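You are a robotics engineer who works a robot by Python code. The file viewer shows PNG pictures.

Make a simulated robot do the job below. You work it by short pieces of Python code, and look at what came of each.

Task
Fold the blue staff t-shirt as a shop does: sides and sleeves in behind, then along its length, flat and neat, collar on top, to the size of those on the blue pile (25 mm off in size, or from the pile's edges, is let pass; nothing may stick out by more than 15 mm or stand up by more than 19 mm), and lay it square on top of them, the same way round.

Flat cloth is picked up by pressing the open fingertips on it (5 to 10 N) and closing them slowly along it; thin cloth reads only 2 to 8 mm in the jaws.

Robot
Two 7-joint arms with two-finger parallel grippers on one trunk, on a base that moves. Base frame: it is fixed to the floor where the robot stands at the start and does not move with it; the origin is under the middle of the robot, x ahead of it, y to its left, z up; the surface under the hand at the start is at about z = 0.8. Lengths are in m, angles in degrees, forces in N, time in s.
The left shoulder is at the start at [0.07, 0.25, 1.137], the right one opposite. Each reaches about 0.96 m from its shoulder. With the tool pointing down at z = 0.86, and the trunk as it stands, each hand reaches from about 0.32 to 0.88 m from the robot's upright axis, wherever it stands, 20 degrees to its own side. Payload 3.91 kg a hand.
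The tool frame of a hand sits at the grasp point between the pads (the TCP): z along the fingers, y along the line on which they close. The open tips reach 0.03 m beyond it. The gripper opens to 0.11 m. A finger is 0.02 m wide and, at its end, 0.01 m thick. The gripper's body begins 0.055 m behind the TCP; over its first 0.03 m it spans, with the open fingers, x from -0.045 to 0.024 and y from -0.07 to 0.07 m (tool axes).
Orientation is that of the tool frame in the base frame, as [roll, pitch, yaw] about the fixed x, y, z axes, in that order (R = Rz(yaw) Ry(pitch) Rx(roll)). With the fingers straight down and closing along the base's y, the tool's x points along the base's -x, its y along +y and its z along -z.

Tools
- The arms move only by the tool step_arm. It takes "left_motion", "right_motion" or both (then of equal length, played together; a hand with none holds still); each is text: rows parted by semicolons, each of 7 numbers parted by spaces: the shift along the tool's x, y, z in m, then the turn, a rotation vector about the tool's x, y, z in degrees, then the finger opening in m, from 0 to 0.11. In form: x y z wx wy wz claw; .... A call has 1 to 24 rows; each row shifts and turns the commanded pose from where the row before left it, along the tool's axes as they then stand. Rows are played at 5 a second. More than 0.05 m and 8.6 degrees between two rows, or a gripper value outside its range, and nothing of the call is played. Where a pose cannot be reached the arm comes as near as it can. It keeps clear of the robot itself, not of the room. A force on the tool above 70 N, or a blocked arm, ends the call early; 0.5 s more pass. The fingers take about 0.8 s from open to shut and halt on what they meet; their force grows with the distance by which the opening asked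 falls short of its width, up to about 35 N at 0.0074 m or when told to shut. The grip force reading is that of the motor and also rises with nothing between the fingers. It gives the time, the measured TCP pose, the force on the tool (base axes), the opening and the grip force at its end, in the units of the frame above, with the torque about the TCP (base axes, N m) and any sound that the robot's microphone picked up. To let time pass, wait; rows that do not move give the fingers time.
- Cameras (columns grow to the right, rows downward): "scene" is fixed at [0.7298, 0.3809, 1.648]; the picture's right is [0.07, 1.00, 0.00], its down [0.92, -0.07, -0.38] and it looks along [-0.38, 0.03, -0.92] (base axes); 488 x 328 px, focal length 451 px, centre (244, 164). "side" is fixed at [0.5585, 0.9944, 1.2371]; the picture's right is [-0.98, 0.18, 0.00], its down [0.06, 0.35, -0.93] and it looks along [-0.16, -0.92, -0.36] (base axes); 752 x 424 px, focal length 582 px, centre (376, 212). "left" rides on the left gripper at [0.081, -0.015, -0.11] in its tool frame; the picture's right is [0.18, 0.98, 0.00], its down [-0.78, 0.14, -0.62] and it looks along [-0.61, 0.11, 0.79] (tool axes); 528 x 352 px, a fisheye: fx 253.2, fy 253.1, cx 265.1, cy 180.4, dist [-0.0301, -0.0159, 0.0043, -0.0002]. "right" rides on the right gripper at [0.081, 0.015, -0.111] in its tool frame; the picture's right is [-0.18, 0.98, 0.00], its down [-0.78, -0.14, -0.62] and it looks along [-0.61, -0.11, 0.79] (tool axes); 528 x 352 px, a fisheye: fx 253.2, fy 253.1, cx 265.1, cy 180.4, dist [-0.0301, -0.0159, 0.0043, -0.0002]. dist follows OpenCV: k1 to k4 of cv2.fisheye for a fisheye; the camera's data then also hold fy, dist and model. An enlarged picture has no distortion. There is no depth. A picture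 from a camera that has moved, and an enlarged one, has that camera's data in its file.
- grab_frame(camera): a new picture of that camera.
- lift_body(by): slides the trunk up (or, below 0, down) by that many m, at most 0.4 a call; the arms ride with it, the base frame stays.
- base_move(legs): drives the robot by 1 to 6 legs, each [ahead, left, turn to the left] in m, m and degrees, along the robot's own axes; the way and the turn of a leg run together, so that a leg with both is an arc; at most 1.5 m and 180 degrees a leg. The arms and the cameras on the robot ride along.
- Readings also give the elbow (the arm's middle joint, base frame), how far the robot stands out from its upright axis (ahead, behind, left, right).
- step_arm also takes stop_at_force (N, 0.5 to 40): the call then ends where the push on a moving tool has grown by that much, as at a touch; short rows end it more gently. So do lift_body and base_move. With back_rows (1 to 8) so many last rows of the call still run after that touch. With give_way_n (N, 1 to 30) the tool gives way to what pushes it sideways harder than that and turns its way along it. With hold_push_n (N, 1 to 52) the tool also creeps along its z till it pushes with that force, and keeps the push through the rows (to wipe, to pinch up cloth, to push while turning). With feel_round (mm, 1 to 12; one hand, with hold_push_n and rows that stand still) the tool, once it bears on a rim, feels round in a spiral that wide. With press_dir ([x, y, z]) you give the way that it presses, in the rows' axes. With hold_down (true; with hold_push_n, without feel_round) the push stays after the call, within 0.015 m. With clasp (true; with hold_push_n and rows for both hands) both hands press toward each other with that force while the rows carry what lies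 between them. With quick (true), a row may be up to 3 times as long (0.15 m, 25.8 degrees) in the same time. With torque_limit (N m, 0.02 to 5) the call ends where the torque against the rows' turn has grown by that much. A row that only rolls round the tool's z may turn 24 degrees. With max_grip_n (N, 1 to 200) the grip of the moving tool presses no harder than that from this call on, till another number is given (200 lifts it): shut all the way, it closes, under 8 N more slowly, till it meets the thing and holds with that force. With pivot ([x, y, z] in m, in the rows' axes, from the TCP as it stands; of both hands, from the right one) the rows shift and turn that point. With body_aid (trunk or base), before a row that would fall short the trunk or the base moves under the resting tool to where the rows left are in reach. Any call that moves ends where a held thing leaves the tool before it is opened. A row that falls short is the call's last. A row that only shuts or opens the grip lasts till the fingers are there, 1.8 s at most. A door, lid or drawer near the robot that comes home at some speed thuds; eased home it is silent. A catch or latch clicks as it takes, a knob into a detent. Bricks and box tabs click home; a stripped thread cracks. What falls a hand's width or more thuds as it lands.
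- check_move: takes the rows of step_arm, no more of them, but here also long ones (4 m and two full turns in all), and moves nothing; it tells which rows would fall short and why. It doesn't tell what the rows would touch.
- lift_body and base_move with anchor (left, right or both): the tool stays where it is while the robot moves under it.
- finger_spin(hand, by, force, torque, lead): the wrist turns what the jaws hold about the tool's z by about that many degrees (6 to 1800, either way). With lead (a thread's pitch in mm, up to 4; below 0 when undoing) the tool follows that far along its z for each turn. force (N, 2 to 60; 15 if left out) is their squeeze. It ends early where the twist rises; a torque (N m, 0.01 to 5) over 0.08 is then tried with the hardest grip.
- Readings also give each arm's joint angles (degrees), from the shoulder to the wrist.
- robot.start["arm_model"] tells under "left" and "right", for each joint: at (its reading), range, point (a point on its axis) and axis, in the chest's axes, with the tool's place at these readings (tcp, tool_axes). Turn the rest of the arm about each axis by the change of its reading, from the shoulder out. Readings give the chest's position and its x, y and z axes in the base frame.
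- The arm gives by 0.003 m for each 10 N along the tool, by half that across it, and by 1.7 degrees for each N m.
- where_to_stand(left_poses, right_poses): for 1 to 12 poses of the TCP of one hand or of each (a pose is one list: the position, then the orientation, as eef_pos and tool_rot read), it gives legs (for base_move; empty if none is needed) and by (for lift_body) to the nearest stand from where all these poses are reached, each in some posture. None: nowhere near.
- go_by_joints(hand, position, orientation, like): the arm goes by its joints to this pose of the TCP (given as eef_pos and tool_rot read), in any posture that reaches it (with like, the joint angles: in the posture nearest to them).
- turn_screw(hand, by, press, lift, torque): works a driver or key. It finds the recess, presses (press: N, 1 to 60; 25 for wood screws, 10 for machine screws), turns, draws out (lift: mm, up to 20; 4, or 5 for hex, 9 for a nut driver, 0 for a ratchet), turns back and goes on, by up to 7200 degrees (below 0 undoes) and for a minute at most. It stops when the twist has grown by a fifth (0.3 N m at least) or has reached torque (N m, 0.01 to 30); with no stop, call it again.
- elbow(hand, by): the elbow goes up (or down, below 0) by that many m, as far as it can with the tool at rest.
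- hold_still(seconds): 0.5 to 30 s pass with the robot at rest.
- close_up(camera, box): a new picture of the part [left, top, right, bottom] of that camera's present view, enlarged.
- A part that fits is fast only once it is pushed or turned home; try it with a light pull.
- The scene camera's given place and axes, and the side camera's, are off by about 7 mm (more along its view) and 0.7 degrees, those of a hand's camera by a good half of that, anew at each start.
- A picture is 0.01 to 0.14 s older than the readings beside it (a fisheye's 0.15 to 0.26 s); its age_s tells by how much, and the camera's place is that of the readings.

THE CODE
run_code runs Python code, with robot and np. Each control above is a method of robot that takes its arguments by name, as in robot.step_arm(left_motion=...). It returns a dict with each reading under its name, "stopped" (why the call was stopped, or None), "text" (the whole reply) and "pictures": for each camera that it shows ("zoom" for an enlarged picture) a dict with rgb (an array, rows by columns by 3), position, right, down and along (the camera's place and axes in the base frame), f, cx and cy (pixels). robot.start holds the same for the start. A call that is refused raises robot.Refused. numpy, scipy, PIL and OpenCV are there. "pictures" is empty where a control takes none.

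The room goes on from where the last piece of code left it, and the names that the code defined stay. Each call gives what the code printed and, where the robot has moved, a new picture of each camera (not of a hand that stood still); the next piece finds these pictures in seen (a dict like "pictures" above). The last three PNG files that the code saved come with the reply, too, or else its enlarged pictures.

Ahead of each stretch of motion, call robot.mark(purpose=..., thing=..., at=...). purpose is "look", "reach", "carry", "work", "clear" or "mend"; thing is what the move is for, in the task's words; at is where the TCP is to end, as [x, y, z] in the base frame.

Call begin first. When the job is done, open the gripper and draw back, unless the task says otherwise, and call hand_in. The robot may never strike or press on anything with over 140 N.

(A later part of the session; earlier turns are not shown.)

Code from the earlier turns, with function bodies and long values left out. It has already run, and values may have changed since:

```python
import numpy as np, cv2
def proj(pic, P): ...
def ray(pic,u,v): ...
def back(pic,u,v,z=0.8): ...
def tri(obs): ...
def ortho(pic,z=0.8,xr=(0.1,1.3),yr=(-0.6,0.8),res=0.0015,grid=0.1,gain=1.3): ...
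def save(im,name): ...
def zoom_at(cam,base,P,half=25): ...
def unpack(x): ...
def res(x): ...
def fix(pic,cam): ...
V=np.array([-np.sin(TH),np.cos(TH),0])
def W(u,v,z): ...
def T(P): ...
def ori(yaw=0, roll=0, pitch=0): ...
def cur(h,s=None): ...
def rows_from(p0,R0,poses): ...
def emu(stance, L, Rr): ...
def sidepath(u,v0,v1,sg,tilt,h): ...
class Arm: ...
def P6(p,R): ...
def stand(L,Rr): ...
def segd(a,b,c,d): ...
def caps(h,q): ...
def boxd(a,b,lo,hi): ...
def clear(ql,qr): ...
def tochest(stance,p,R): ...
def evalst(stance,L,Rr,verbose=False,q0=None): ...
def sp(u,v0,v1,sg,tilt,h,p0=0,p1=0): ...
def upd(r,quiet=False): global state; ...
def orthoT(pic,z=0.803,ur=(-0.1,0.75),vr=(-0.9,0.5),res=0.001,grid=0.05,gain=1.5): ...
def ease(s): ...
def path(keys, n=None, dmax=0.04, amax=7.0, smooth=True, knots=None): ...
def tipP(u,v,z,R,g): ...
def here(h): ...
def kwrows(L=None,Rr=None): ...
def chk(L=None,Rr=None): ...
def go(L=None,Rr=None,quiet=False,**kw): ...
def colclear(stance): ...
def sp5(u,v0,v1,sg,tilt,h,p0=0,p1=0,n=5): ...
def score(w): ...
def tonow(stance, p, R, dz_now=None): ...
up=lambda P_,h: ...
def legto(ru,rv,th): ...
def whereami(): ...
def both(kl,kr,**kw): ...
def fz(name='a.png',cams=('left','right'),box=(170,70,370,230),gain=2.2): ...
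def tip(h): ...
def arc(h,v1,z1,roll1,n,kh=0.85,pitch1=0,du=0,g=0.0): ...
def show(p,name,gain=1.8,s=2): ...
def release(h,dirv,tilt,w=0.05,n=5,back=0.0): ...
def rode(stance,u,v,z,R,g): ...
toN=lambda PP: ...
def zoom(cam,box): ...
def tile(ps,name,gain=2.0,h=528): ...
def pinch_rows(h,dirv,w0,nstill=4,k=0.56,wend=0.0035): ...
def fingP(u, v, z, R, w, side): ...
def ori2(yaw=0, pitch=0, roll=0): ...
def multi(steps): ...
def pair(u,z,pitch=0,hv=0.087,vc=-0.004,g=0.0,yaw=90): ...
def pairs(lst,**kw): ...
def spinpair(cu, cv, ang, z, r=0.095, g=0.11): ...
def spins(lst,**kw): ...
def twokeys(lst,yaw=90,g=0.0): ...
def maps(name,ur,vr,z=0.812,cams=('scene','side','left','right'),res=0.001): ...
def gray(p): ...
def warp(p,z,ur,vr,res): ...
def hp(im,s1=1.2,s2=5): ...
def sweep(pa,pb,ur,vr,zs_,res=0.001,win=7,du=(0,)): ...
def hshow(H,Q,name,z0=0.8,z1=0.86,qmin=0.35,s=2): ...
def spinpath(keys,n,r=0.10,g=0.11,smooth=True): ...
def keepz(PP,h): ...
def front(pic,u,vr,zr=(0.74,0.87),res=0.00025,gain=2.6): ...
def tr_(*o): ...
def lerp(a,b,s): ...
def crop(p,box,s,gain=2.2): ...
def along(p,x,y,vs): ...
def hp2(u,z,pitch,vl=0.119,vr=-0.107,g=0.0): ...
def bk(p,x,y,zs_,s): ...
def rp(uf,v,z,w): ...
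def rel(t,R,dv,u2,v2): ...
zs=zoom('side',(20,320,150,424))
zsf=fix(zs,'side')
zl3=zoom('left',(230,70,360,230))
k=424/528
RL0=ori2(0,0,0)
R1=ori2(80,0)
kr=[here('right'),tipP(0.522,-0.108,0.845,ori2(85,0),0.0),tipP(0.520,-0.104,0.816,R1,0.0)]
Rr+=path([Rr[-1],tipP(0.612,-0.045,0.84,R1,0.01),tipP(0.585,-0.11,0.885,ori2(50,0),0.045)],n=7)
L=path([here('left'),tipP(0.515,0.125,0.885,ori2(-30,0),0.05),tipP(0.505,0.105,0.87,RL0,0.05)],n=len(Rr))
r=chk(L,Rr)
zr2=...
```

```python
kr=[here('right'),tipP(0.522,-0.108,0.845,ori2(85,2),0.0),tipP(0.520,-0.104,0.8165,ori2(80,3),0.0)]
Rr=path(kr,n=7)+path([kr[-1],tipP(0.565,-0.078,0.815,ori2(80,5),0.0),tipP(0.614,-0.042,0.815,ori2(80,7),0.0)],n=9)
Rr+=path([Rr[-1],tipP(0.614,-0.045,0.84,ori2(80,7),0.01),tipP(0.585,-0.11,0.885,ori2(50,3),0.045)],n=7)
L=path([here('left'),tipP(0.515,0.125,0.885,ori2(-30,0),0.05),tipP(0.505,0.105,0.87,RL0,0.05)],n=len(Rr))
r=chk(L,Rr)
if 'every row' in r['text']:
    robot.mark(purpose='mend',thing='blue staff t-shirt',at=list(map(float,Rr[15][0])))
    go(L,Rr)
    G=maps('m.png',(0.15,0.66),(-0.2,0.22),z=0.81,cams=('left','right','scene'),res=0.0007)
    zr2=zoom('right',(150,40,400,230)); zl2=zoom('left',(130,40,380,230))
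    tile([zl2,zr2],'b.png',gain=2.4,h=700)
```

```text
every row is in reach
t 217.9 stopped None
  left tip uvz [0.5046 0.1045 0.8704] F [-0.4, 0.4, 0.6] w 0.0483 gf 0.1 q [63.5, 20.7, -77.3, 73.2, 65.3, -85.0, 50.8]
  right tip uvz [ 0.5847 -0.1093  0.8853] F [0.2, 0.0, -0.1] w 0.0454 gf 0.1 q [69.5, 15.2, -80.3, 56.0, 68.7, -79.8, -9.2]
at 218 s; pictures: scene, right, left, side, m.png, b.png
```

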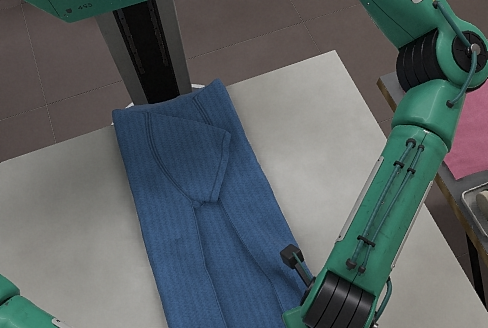

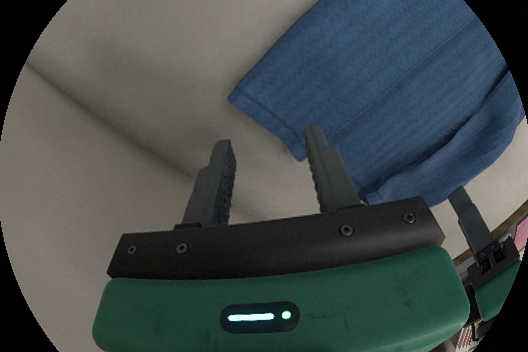

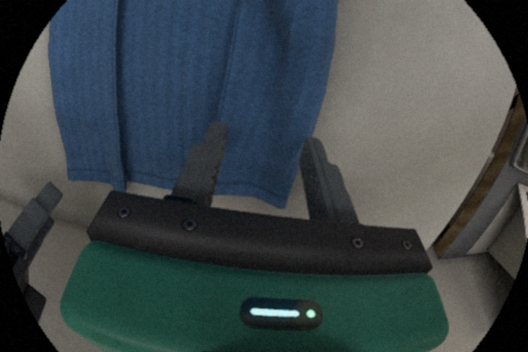

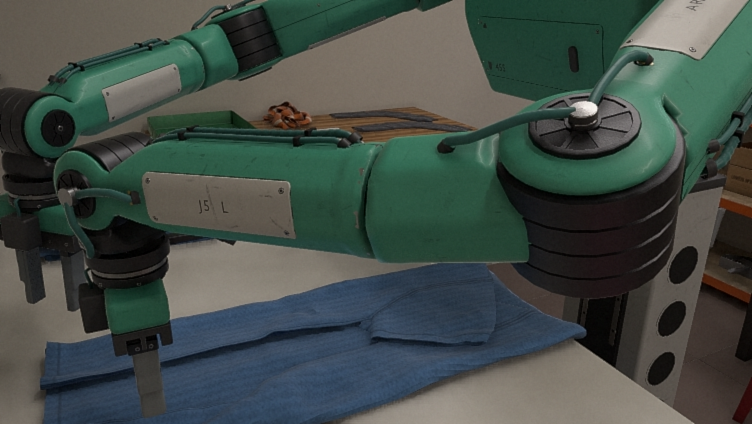

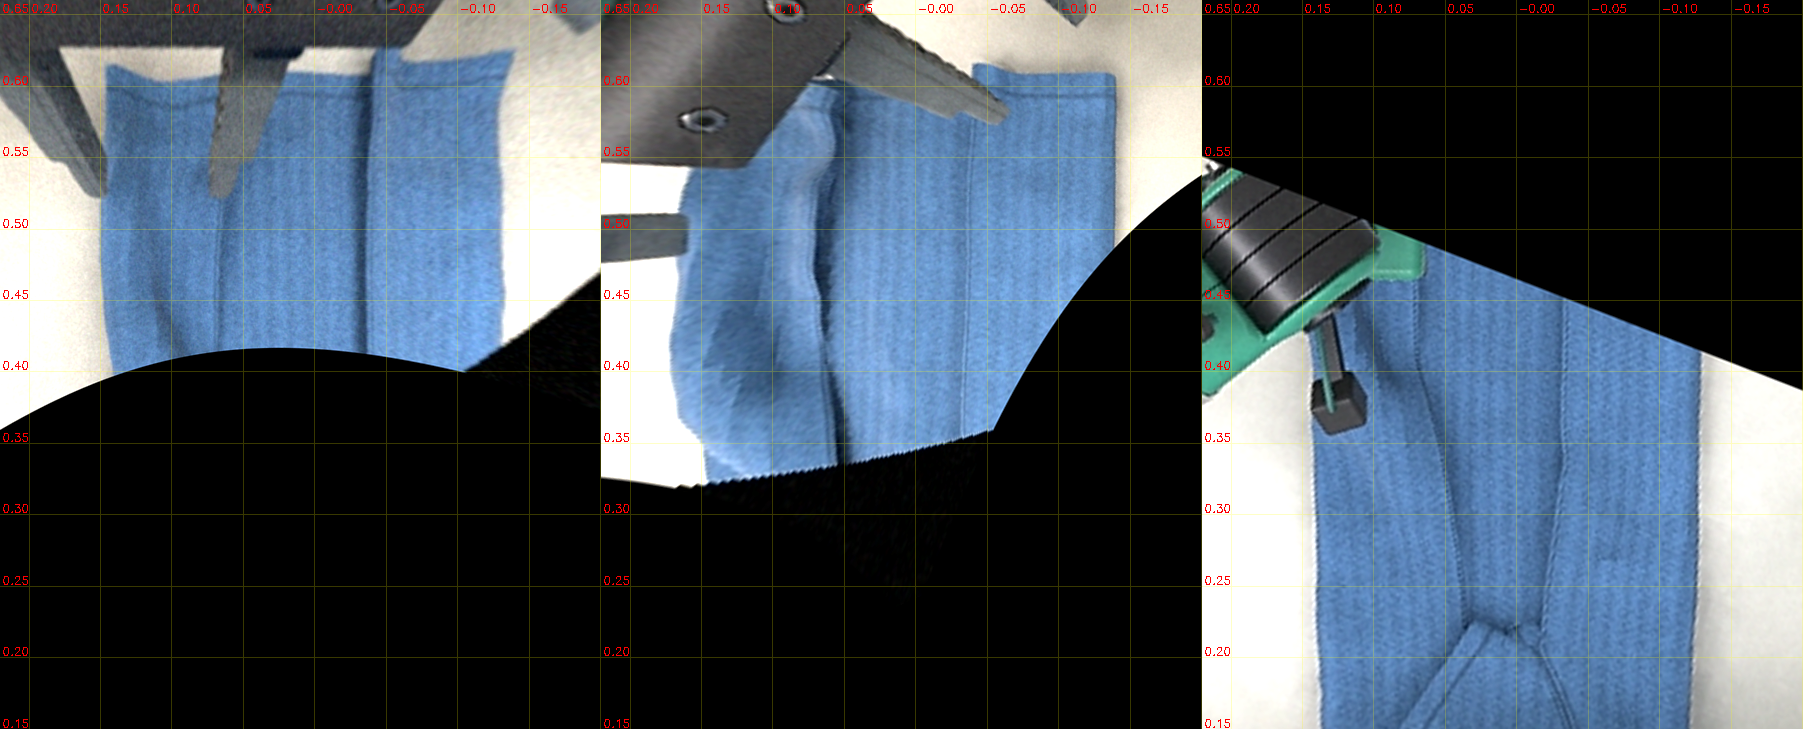

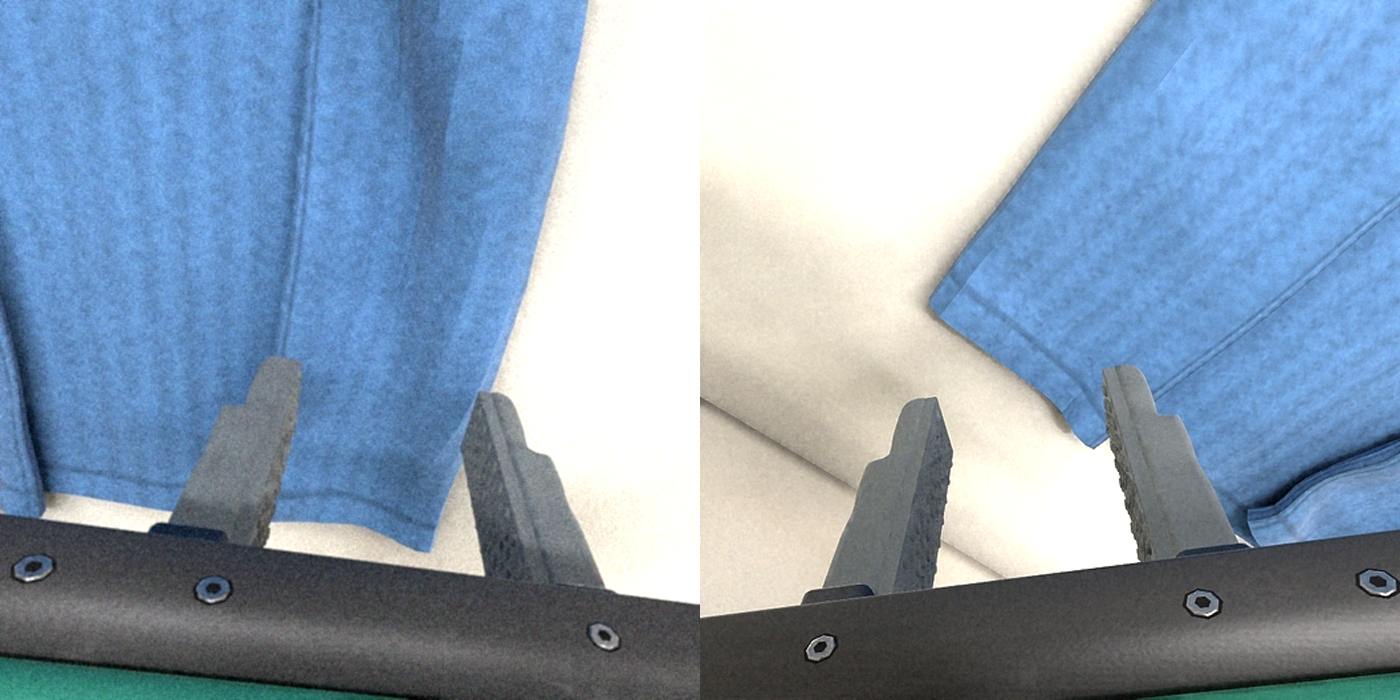

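```python
RLp=ori2(0,0,-1.5)
a=tipP(0.510,0.073,0.816,RLp,0.048)
L=path([here('left'),tipP(0.509,0.076,0.84,RLp,0.048),a],n=6)
robot.mark(purpose='reach',thing='left flap of the blue staff t-shirt',at=list(map(float,tipP(0.510,0.073,0.805,RLp,0.048)[0])))
go(L,None,quiet=True)
go([tipP(0.510,0.073,z,RLp,0.048) for z in (0.812,0.808,0.805,0.803,0.801)],None,stop_at_force=2.0)
fz('b.png',box=(150,60,380,230))
```

```text
t 220.9 stopped stopped in row 5 (left hand): the force on the tool changed by as much as was asked; the commanded pose now lies on the row's line, as far along as the tool got
  left tip uvz [0.5097 0.0729 0.8064] F [-0.1, 0.4, 1.3] w 0.0483 gf 0.0 q [59.5, 14.4, -77.9, 62.9, 62.7, -79.0, 47.7]
  right tip uvz [ 0.5847 -0.1094  0.885 ] F [0.3, 0.0, 0.0] w 0.0454 gf 0.1 q [69.5, 15.1, -80.3, 55.8, 68.7, -79.9, -9.5]
at 221 s; pictures: scene, left, side, b.png
```

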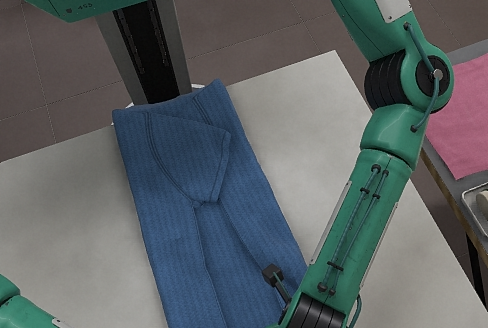

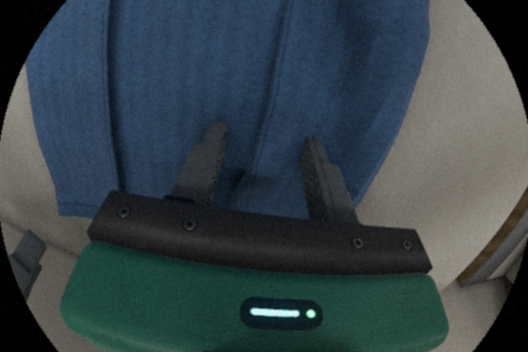

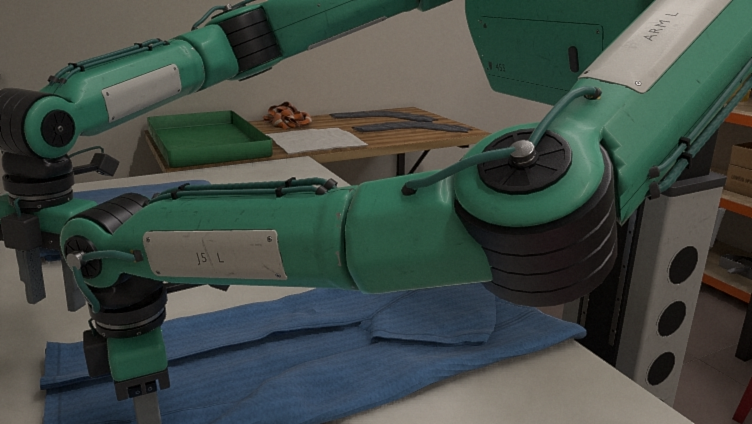

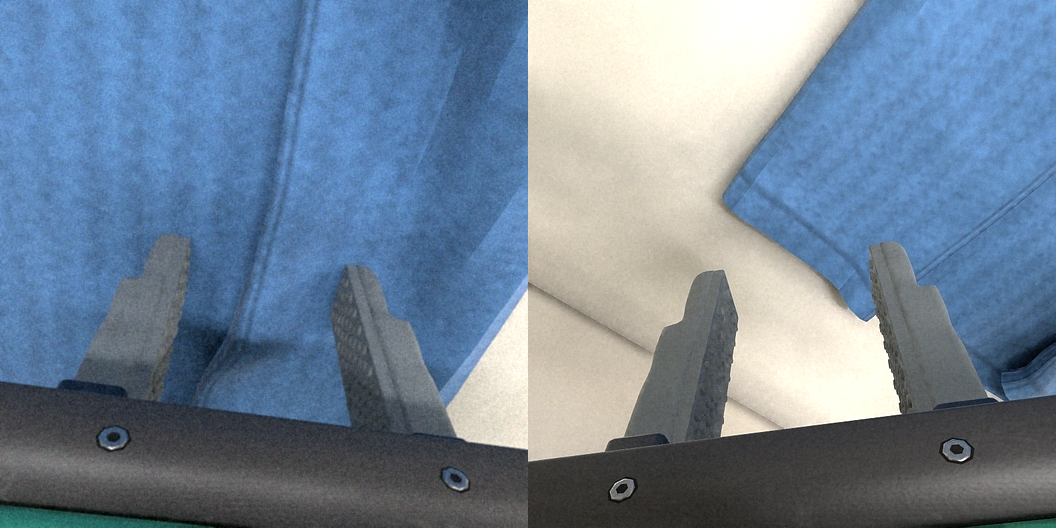

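```python
robot.mark(purpose='work',thing='left flap of the blue staff t-shirt',at=list(map(float,cur('left')[0]+V*0.022)))
go(pinch_rows('left',V,0.048,nstill=2,k=0.5),None,hold_push_n=4)
fz('b.png',box=(170,70,370,230))
```

```text
t 223.6 stopped None
  left tip uvz [0.5097 0.0934 0.8049] F [0.2, -1.1, 4.3] w 0.0032 gf 4.9 q [59.0, 16.8, -77.3, 64.5, 62.7, -78.6, 46.8]
  right tip uvz [ 0.5846 -0.1097  0.8851] F [0.1, 0.1, 0.0] w 0.0454 gf 0.1 q [69.5, 15.1, -80.3, 55.8, 68.8, -79.8, -9.5]
at 224 s; pictures: scene, left, side, b.png
```

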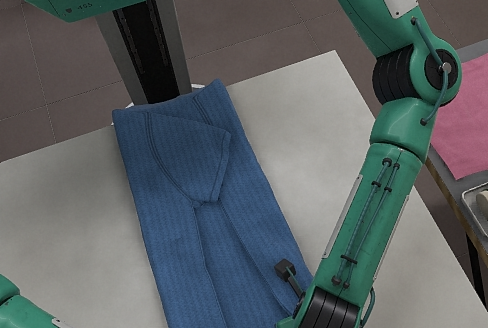

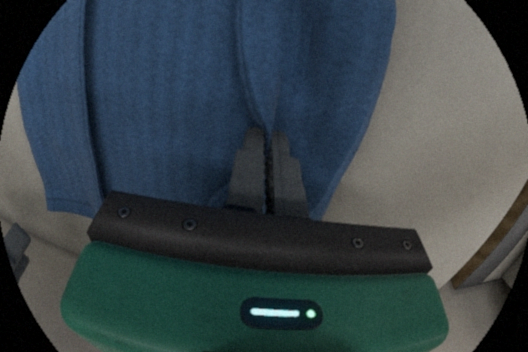

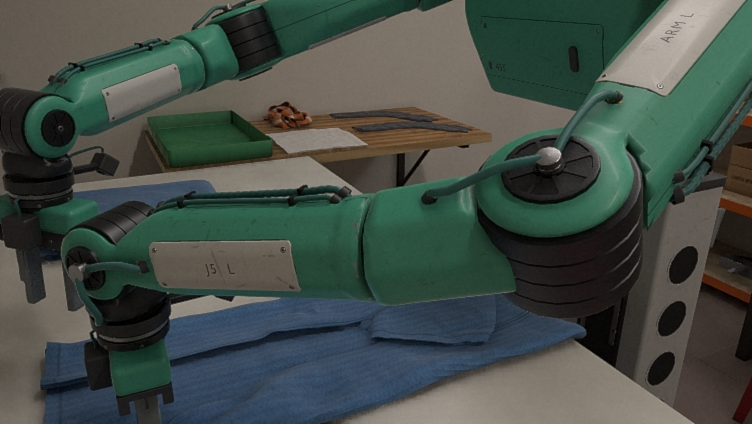

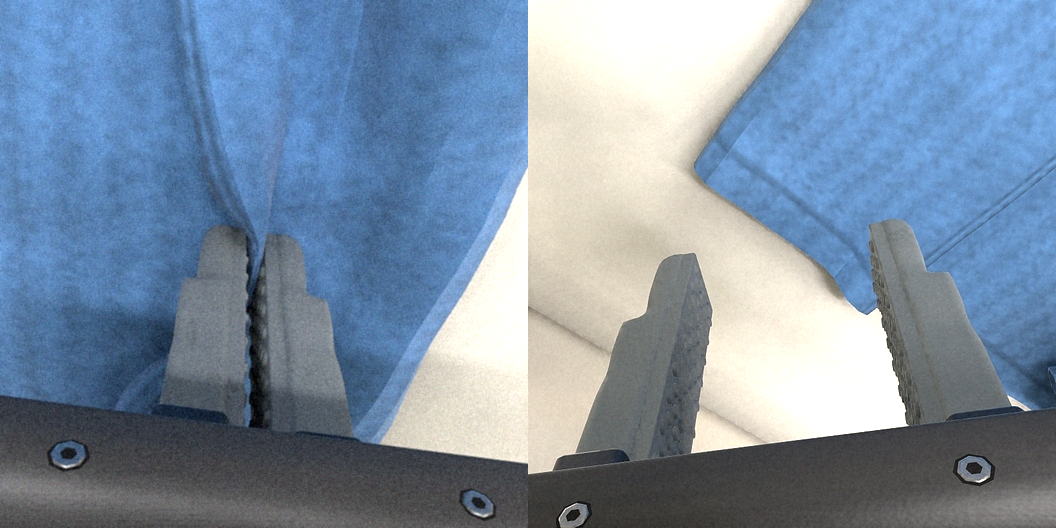

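```python
L=path([here('left'),tipP(0.510,0.090,0.828,RL0,0),tipP(0.511,0.070,0.832,RL0,0),tipP(0.511,0.057,0.816,RL0,0)],n=8)
robot.mark(purpose='work',thing='left flap of the blue staff t-shirt',at=list(map(float,L[-1][0])))
go(L,None)
G=maps('m.png',(0.15,0.66),(-0.2,0.22),z=0.81,cams=('left','right','scene'),res=0.0007)
```

```text
t 225.7 stopped None
  left tip uvz [0.511  0.0588 0.8145] F [-0.3, 0.4, 0.0] w 0.003 gf 4.0 q [60.0, 12.2, -77.4, 61.9, 61.3, -81.1, 48.9]
  right tip uvz [ 0.5847 -0.1096  0.885 ] F [0.1, 0.1, 0.1] w 0.0454 gf 0.1 q [69.5, 15.2, -80.3, 55.9, 68.7, -79.9, -9.4]
at 226 s; pictures: scene, left, side, m.png
```

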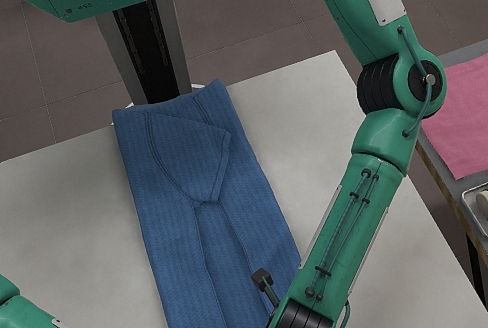

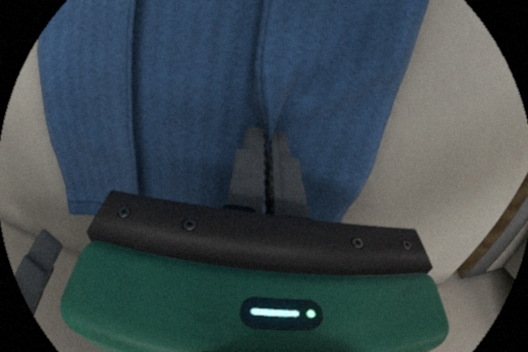

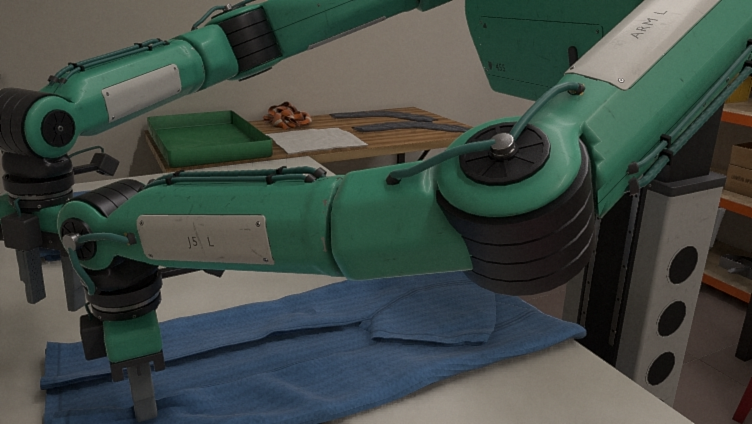

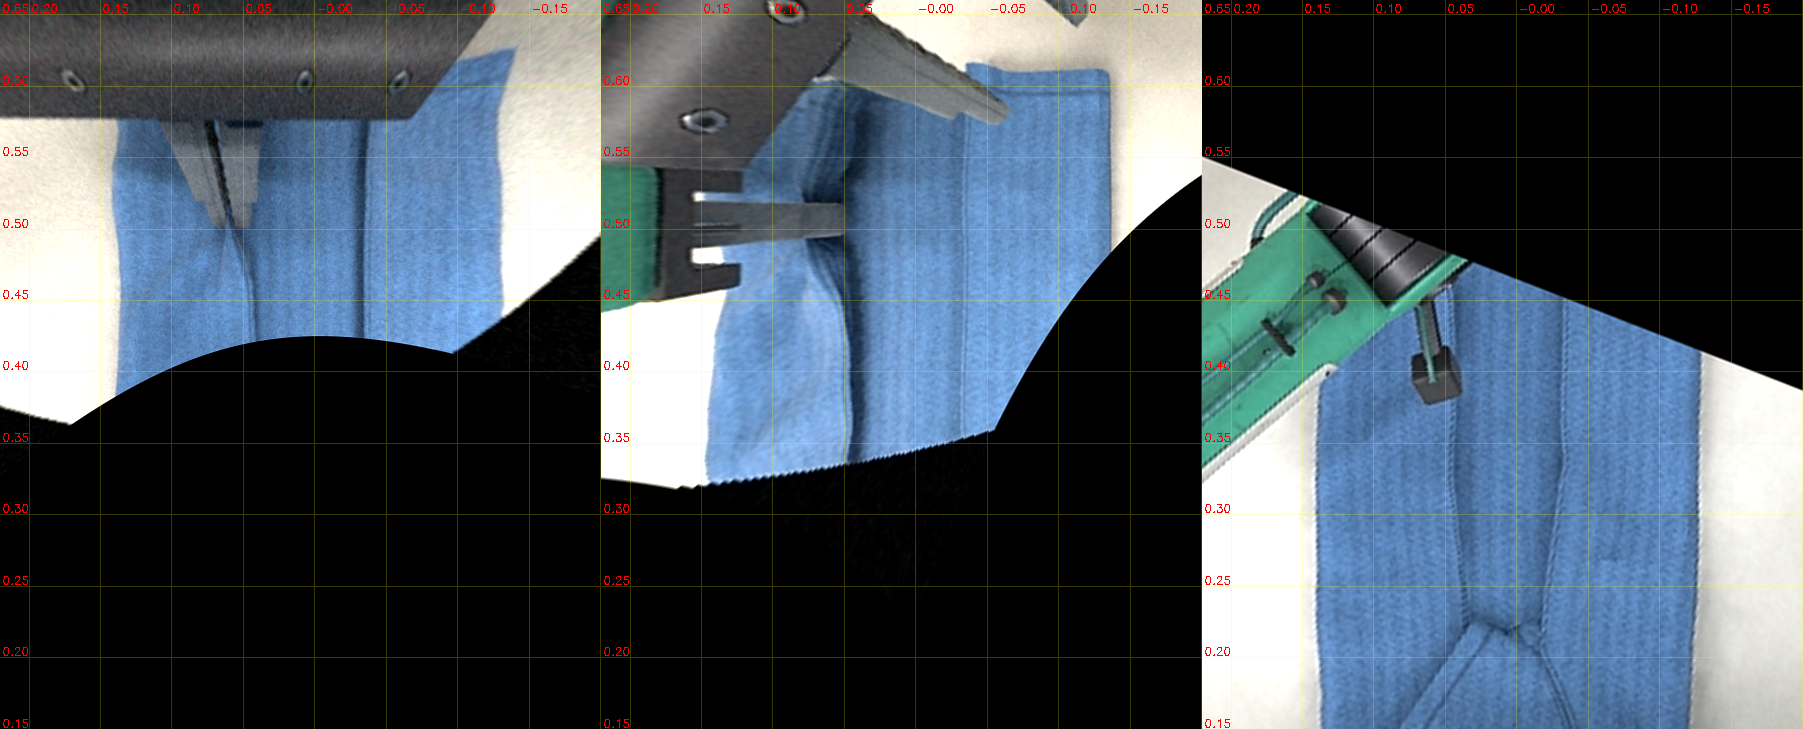

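```python
def hq(u,z,p,vl=0.080,vr=-0.076,g=0.0): return tipP(u,vl,z,ori2(-90,p),g),tipP(u,vr,z,ori2(90,p),g)
def hqs(lst,**kw):
    P_=[hq(*x,**kw) for x in lst]; return [x[0] for x in P_],[x[1] for x in P_]
for dz in (0.10,0.06):
    A=(-0.159,0.0075,-0.2,dz); B=(-0.57,0.0075,-0.2,dz)
    try:
        print(dz,multi([(A,*hqs([(0.56,0.88,0),(0.597,0.803,-4.3),(0.574,0.803,-10),(0.50,0.96,5),(0.30,1.10,30)]))]))
    except Exception as e: print(dz,e)
    try:
        print(dz,multi([(A,*hqs([(0.50,0.96,5),(0.30,1.10,30)])),(B,*hqs([(0.27,1.10,35),(0.05,1.0,70),(-0.035,0.84,84),(-0.09,0.77,90),(-0.03,0.79,90)]))]))
    except Exception as e: print(dz,e)
```

```text
0.1 every row is in reach
0.1 every row is in reach
0.06 every row is in reach
0.06 every row is in reach
at 226 s; pictures: scene, side
```

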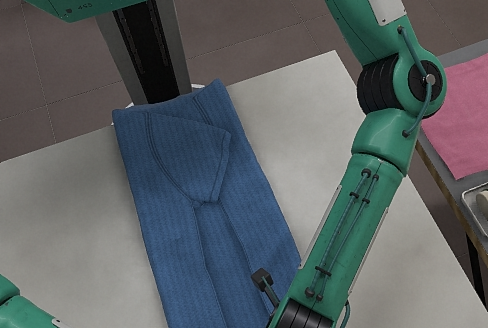

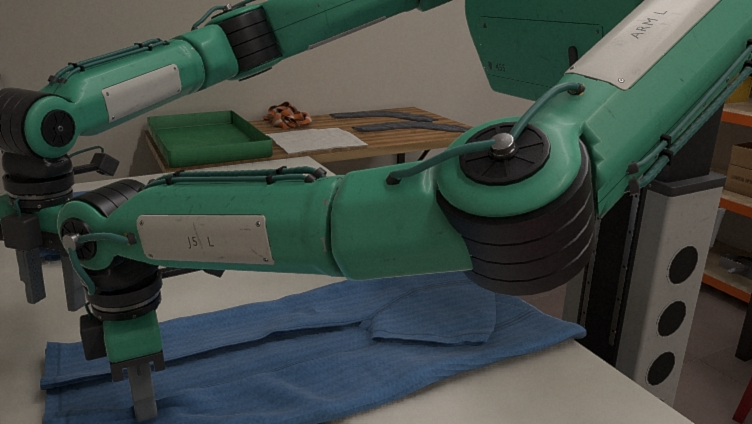

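```python
tl=tip('left')
L=[tipP(tl[0],0.054,0.8145,RL0,0.012),tipP(tl[0],0.048,0.814,RL0,0.024),tipP(tl[0],0.047,0.8135,RL0,0.024)]
L+=path([L[-1],tipP(tl[0]+0.004,0.008,0.8135,RL0,0.024)],n=5)
hl,hr=hq(0.596,0.885,-2,g=0.05)
L+=path([L[-1],tipP(0.518,0.010,0.845,ori2(-8,0),0.026),tipP(0.555,0.06,0.885,ori2(-50,0),0.04),hl],n=16)
w1=tipP(0.595,-0.132,0.887,ori2(90,0),0.05)
Rr=path([here('right'),w1],n=7)+[w1]*8+path([w1,hr],n=9)
r=chk(L,Rr)
if 'every row' in r['text']:
    robot.mark(purpose='reach',thing='hem of the blue staff t-shirt',at=list(map(float,(hl[0]+hr[0])/2)))
    go(L,Rr)
    G=maps('m.png',(0.15,0.66),(-0.2,0.22),z=0.81,cams=('left','right','scene'),res=0.0007)
    zr2=zoom('right',(150,40,400,230)); zl2=zoom('left',(130,40,380,230))
    tile([zl2,zr2],'b.png',gain=2.4,h=700)
```

```text
every row is in reach
t 231.2 stopped None
  left tip uvz [0.5966 0.0796 0.8845] F [-0.4, 0.2, 0.3] w 0.0497 gf 0.1 q [71.4, 5.2, -80.3, 40.0, 73.1, -82.3, -55.3]
  right tip uvz [ 0.5968 -0.0754  0.8853] F [0.3, -0.1, -0.2] w 0.0483 gf 0.1 q [71.7, 6.4, -81.3, 41.3, 74.2, -81.8, -55.2]
at 231 s; pictures: scene, right, left, side, m.png, b.png
```

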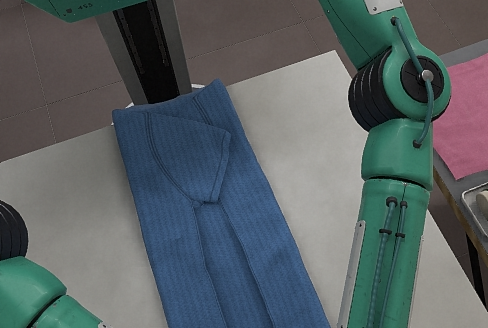

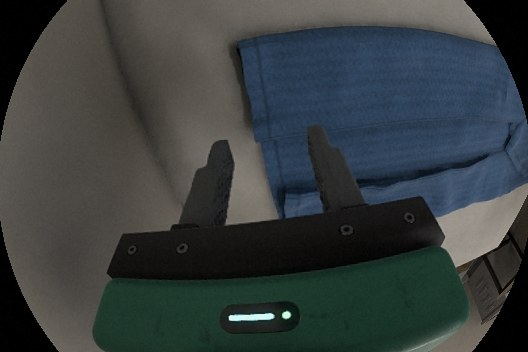

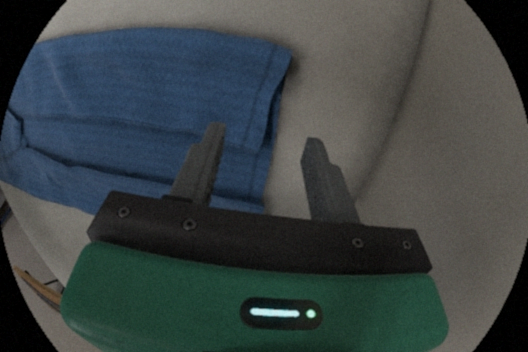

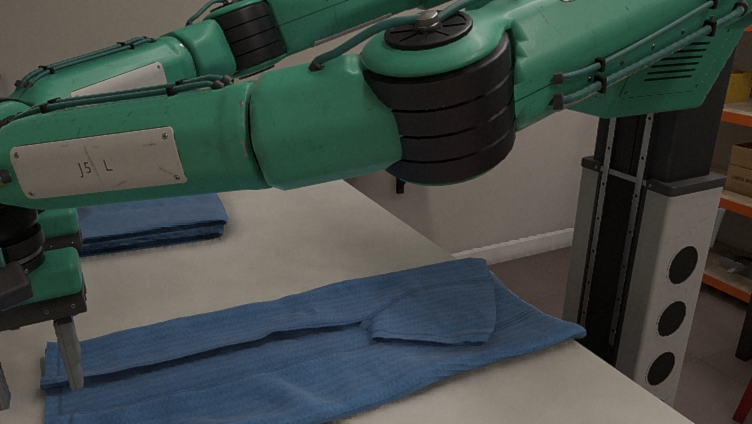

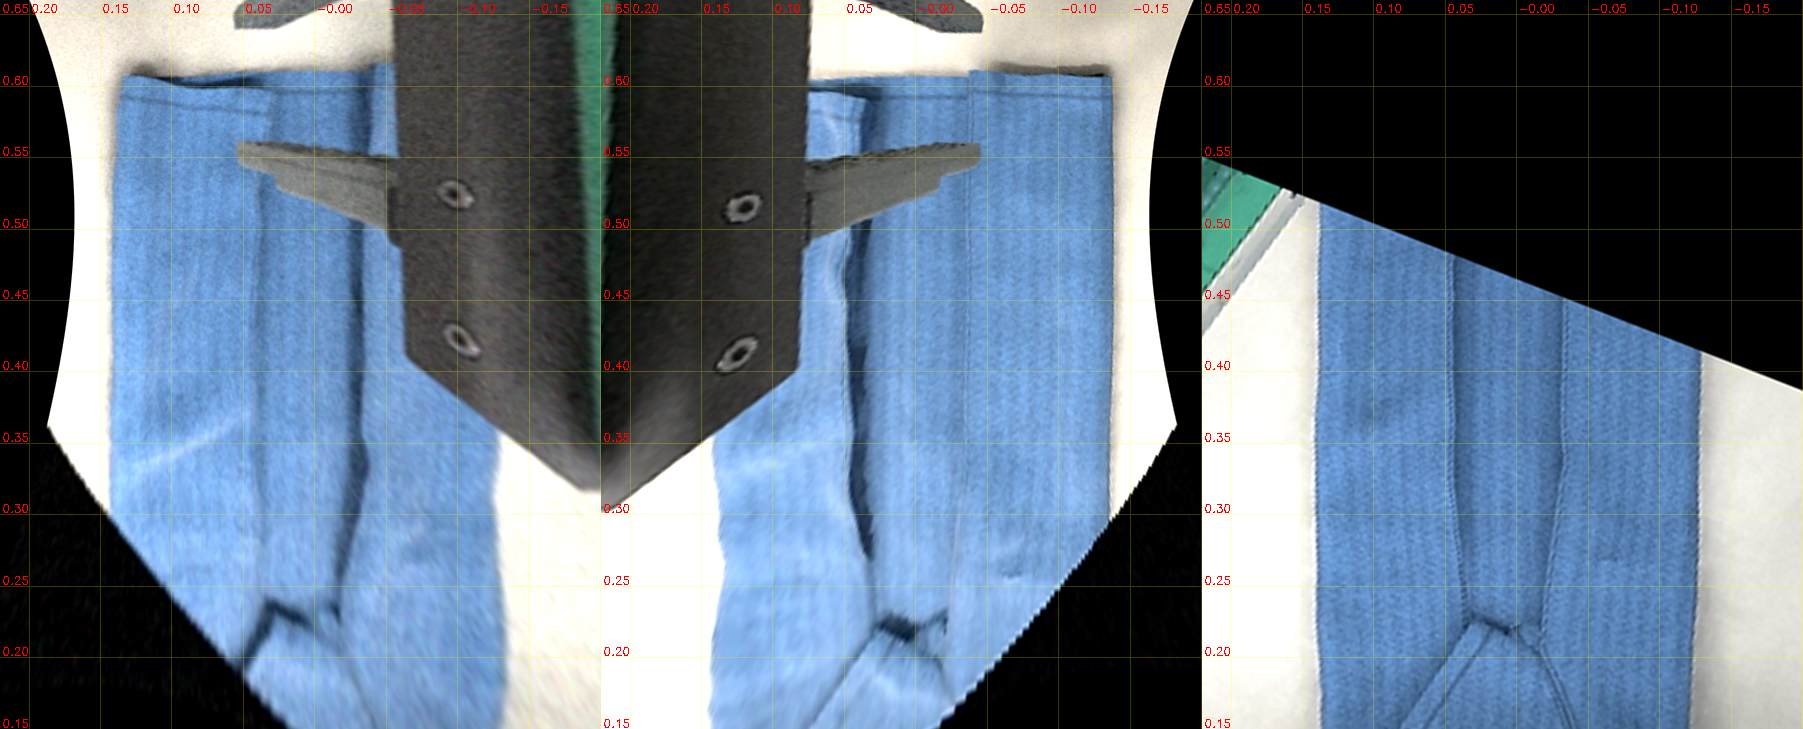

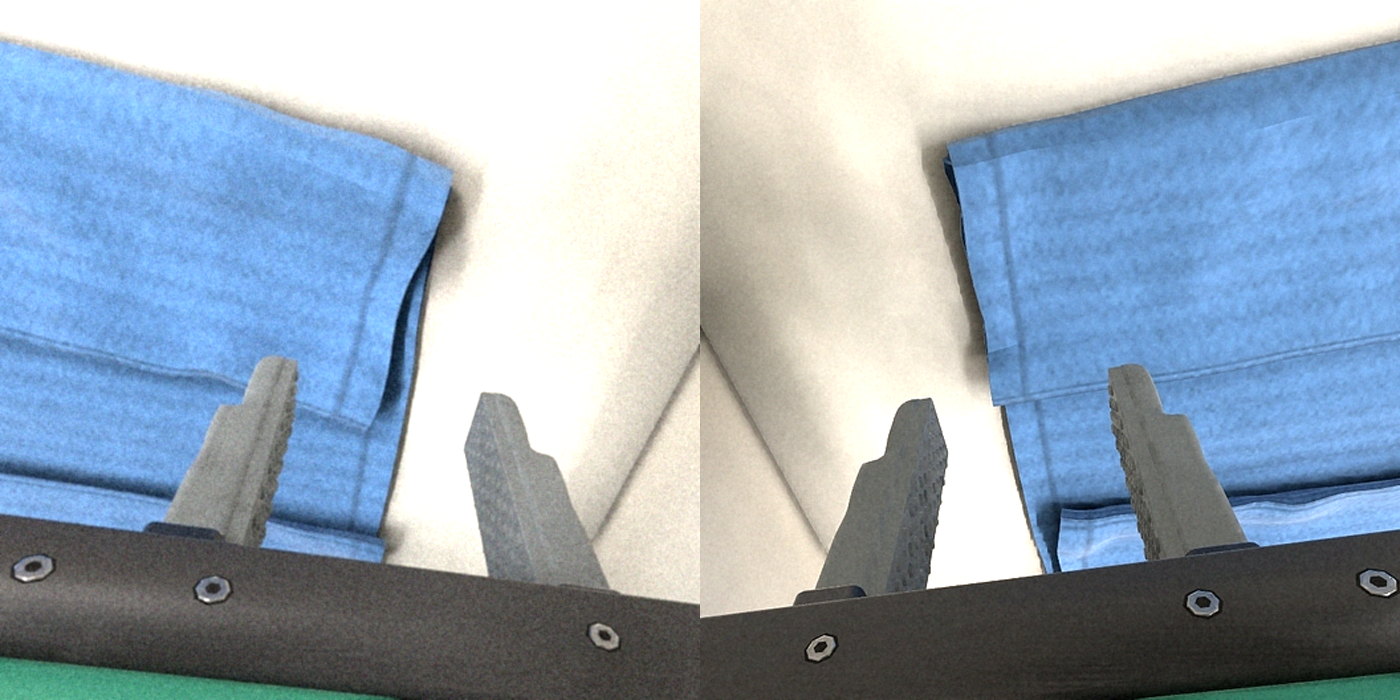

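```python
robot.mark(purpose='reach',thing='hem of the blue staff t-shirt',at=list(map(float,W(0.597,0.0,0.833))))
upd(robot.lift_body(by=-0.06))
def hn(un,z,p,w,vl=0.078,vr=-0.080):
    return fingP(un,vl,z,ori2(-90,p),w,-1),fingP(un,vr,z,ori2(90,p),w,+1)
a=hn(0.570,0.816,-4.5,0.05)
print(T(a[0][0]),T(a[1][0]))
L,Rr=both([here('left'),a[0]],[here('right'),a[1]])
more=[hn(0.570,z,-4.5,0.05) for z in (0.812,0.809,0.806,0.804,0.802)]
r=chk(L+[m[0] for m in more],Rr+[m[1] for m in more])
if 'every row' in r['text']:
    go(L+[m[0] for m in more],Rr+[m[1] for m in more],stop_at_force=2.5)
    fz('b.png',box=(150,60,380,230))
```

```text
t 232.6 stopped None
  left tip uvz [0.5966 0.0794 0.8259] F [0.1, -0.4, 0.4] w 0.0497 gf 0.0 q [71.7, 5.3, -81.1, 40.2, 73.8, -82.1, -55.0]
  right tip uvz [ 0.5966 -0.0759  0.8263] F [0.3, 0.0, -0.1] w 0.0483 gf 0.0 q [71.9, 6.5, -81.7, 41.5, 74.6, -81.6, -55.1]
[0.59727671 0.078      0.84394604] [ 0.59727671 -0.08        0.84394604]
every row is in reach
t 234.5 stopped stopped in row 6 (right hand): the force on the tool changed by as much as was asked; the commanded pose now lies on the row's line, as far along as the tool got
  left tip uvz [0.5948 0.0785 0.8048] F [-0.1, -0.2, 0.5] w 0.0497 gf 0.1 q [70.7, 1.8, -80.5, 32.6, 74.3, -82.0, -59.5]
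  right tip uvz [ 0.5946 -0.0793  0.8048] F [0.3, -0.5, 1.3] w 0.0483 gf 0.1 q [70.8, 3.0, -81.4, 33.6, 74.9, -82.1, -59.4]
at 234 s; pictures: scene, right, left, side, b.png
```

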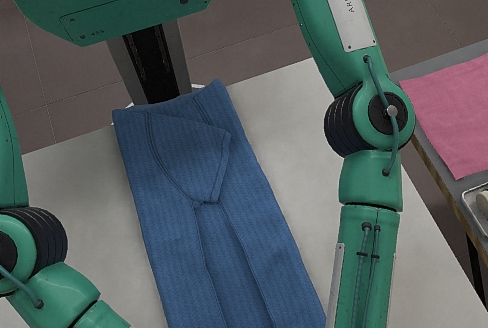

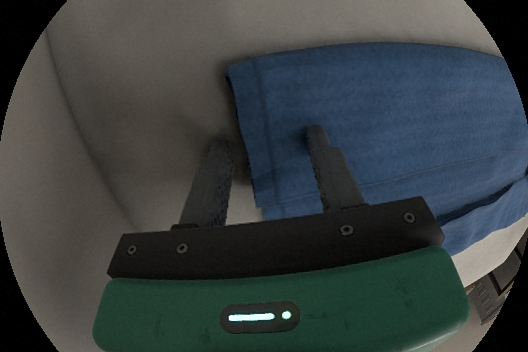

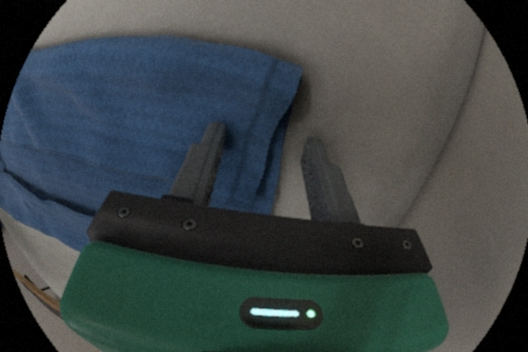

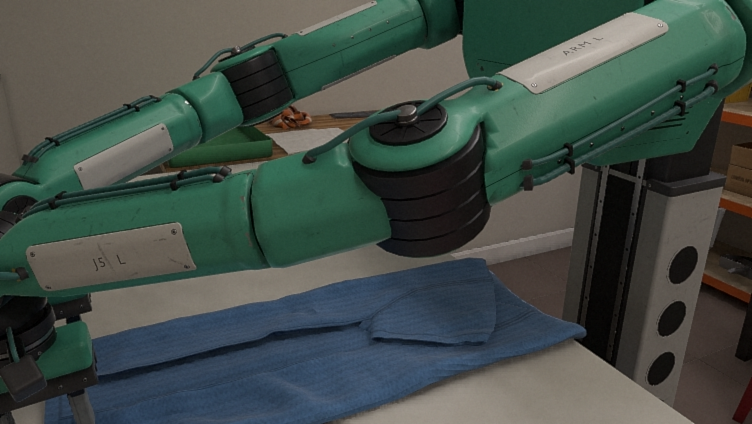

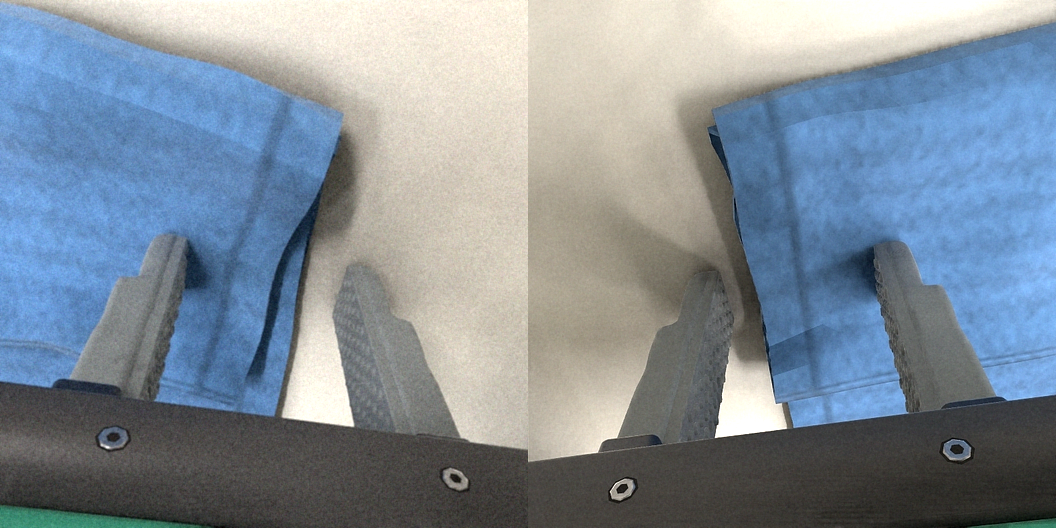

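```python
def hem_rows(h,w0,nstill=5):
    p,R=cur(h); side=-1 if h=='left' else 1; yaw=-90 if h=='left' else 90
    n=p+R.apply([0,side*w0/2,0.03]); out=[(p,R,w0)]*nstill
    Rn=ori2(yaw,-4.5)
    for w in list(np.arange(w0-0.004,0.0119,-0.004))+[0.0]:
        we=max(w,0.008); D=np.interp(we,[0.028,0.044],[0.0033,0.0044])
        th=max(4.5,min(10.0,np.degrees(np.arcsin(D/(we+0.006)))))
        R2=ori2(yaw,-th)*Rn.inv()*R
        out.append((n-R2.apply([0,side*we/2,0.03]),R2,w))
    return out+[out[-1]]*3
L=hem_rows('left',0.049); Rr=hem_rows('right',0.049)
print(len(L),[round(x[2],3) for x in L])
r=chk(L,Rr)
if 'every row' in r['text']:
    robot.mark(purpose='work',thing='hem of the blue staff t-shirt',at=list(map(float,(L[-1][0]+Rr[-1][0])/2)))
    go(L,Rr,hold_push_n=7)
    fz('b.png',box=(170,50,370,210))
```

```text
18 [0.049, 0.049, 0.049, 0.049, 0.049, np.float64(0.045), np.float64(0.041), np.float64(0.037), np.float64(0.033), np.float64(0.029), np.float64(0.025), np.float64(0.021), np.float64(0.017), np.float64(0.013), 0.0, 0.0, 0.0, 0.0]
every row is in reach
t 238.2 stopped None
  left tip uvz [0.5748 0.0774 0.8039] F [1.8, -0.6, 7.0] w 0.0059 gf 7.5 q [70.2, 1.1, -79.3, 31.1, 75.8, -86.5, -60.7]
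  right tip uvz [ 0.5749 -0.0801  0.8052] F [2.0, 1.0, 6.6] w 0.0062 gf 9.9 q [70.4, 2.4, -80.2, 32.0, 76.7, -86.8, -60.9]
at 238 s; pictures: scene, right, left, side, b.png
```

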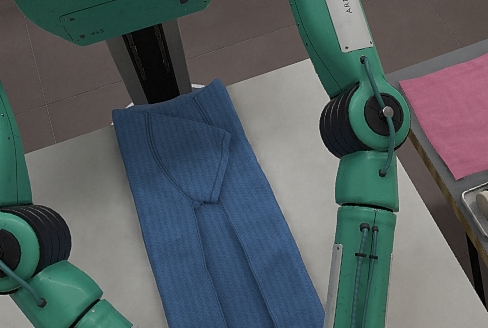

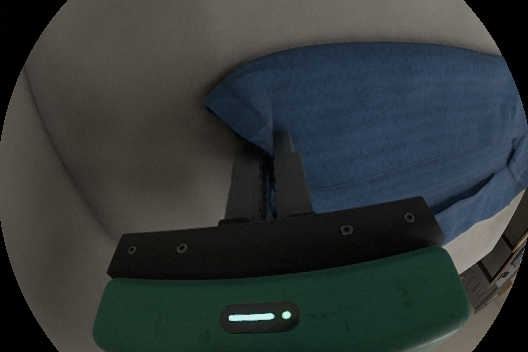

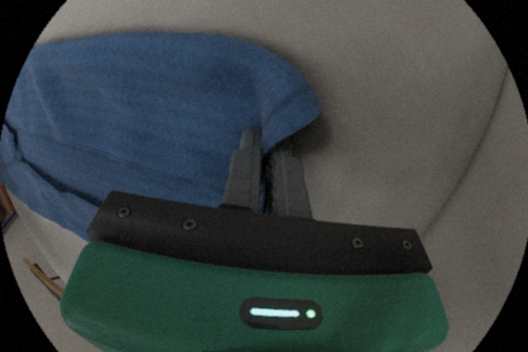

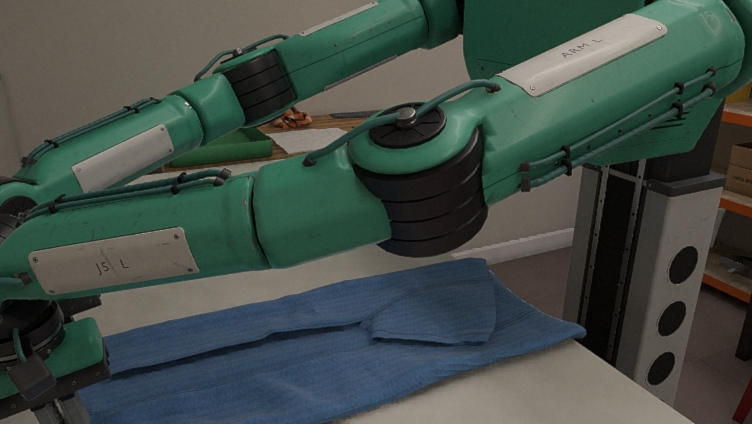

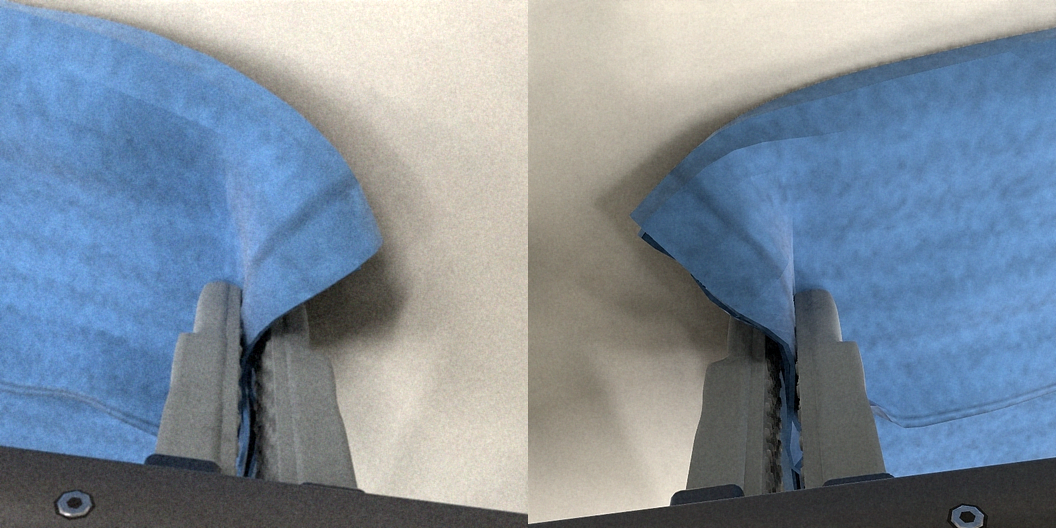

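```python
kw=dict(vl=0.0795,vr=-0.079)
l,r_=hqs([(0.572,0.83,-8),(0.552,0.895,-3)],**kw)
L,Rr=both([here('left')]+l,[here('right')]+r_,dmax=0.025)
robot.mark(purpose='work',thing='hem of the blue staff t-shirt',at=list(map(float,W(0.0,0.006,0.85))))
go(L,Rr)
fz('b.png',box=(150,40,390,220))
zs=zoom('side',(0,260,220,424)); tile([zs],'c.png',gain=2.6)
```

```text
t 239.7 stopped None
  left tip uvz [0.5506 0.0805 0.8924] F [0.1, -0.9, 0.4] w 0.0054 gf 4.6 q [73.5, 13.8, -78.4, 60.9, 74.5, -91.0, -44.1]
  right tip uvz [ 0.5501 -0.0787  0.8928] F [0.0, 0.6, -0.2] w 0.0043 gf 35.1 q [73.9, 15.2, -79.3, 62.2, 75.5, -90.1, -44.4]
at 240 s; pictures: scene, right, left, side, b.png, c.png
```

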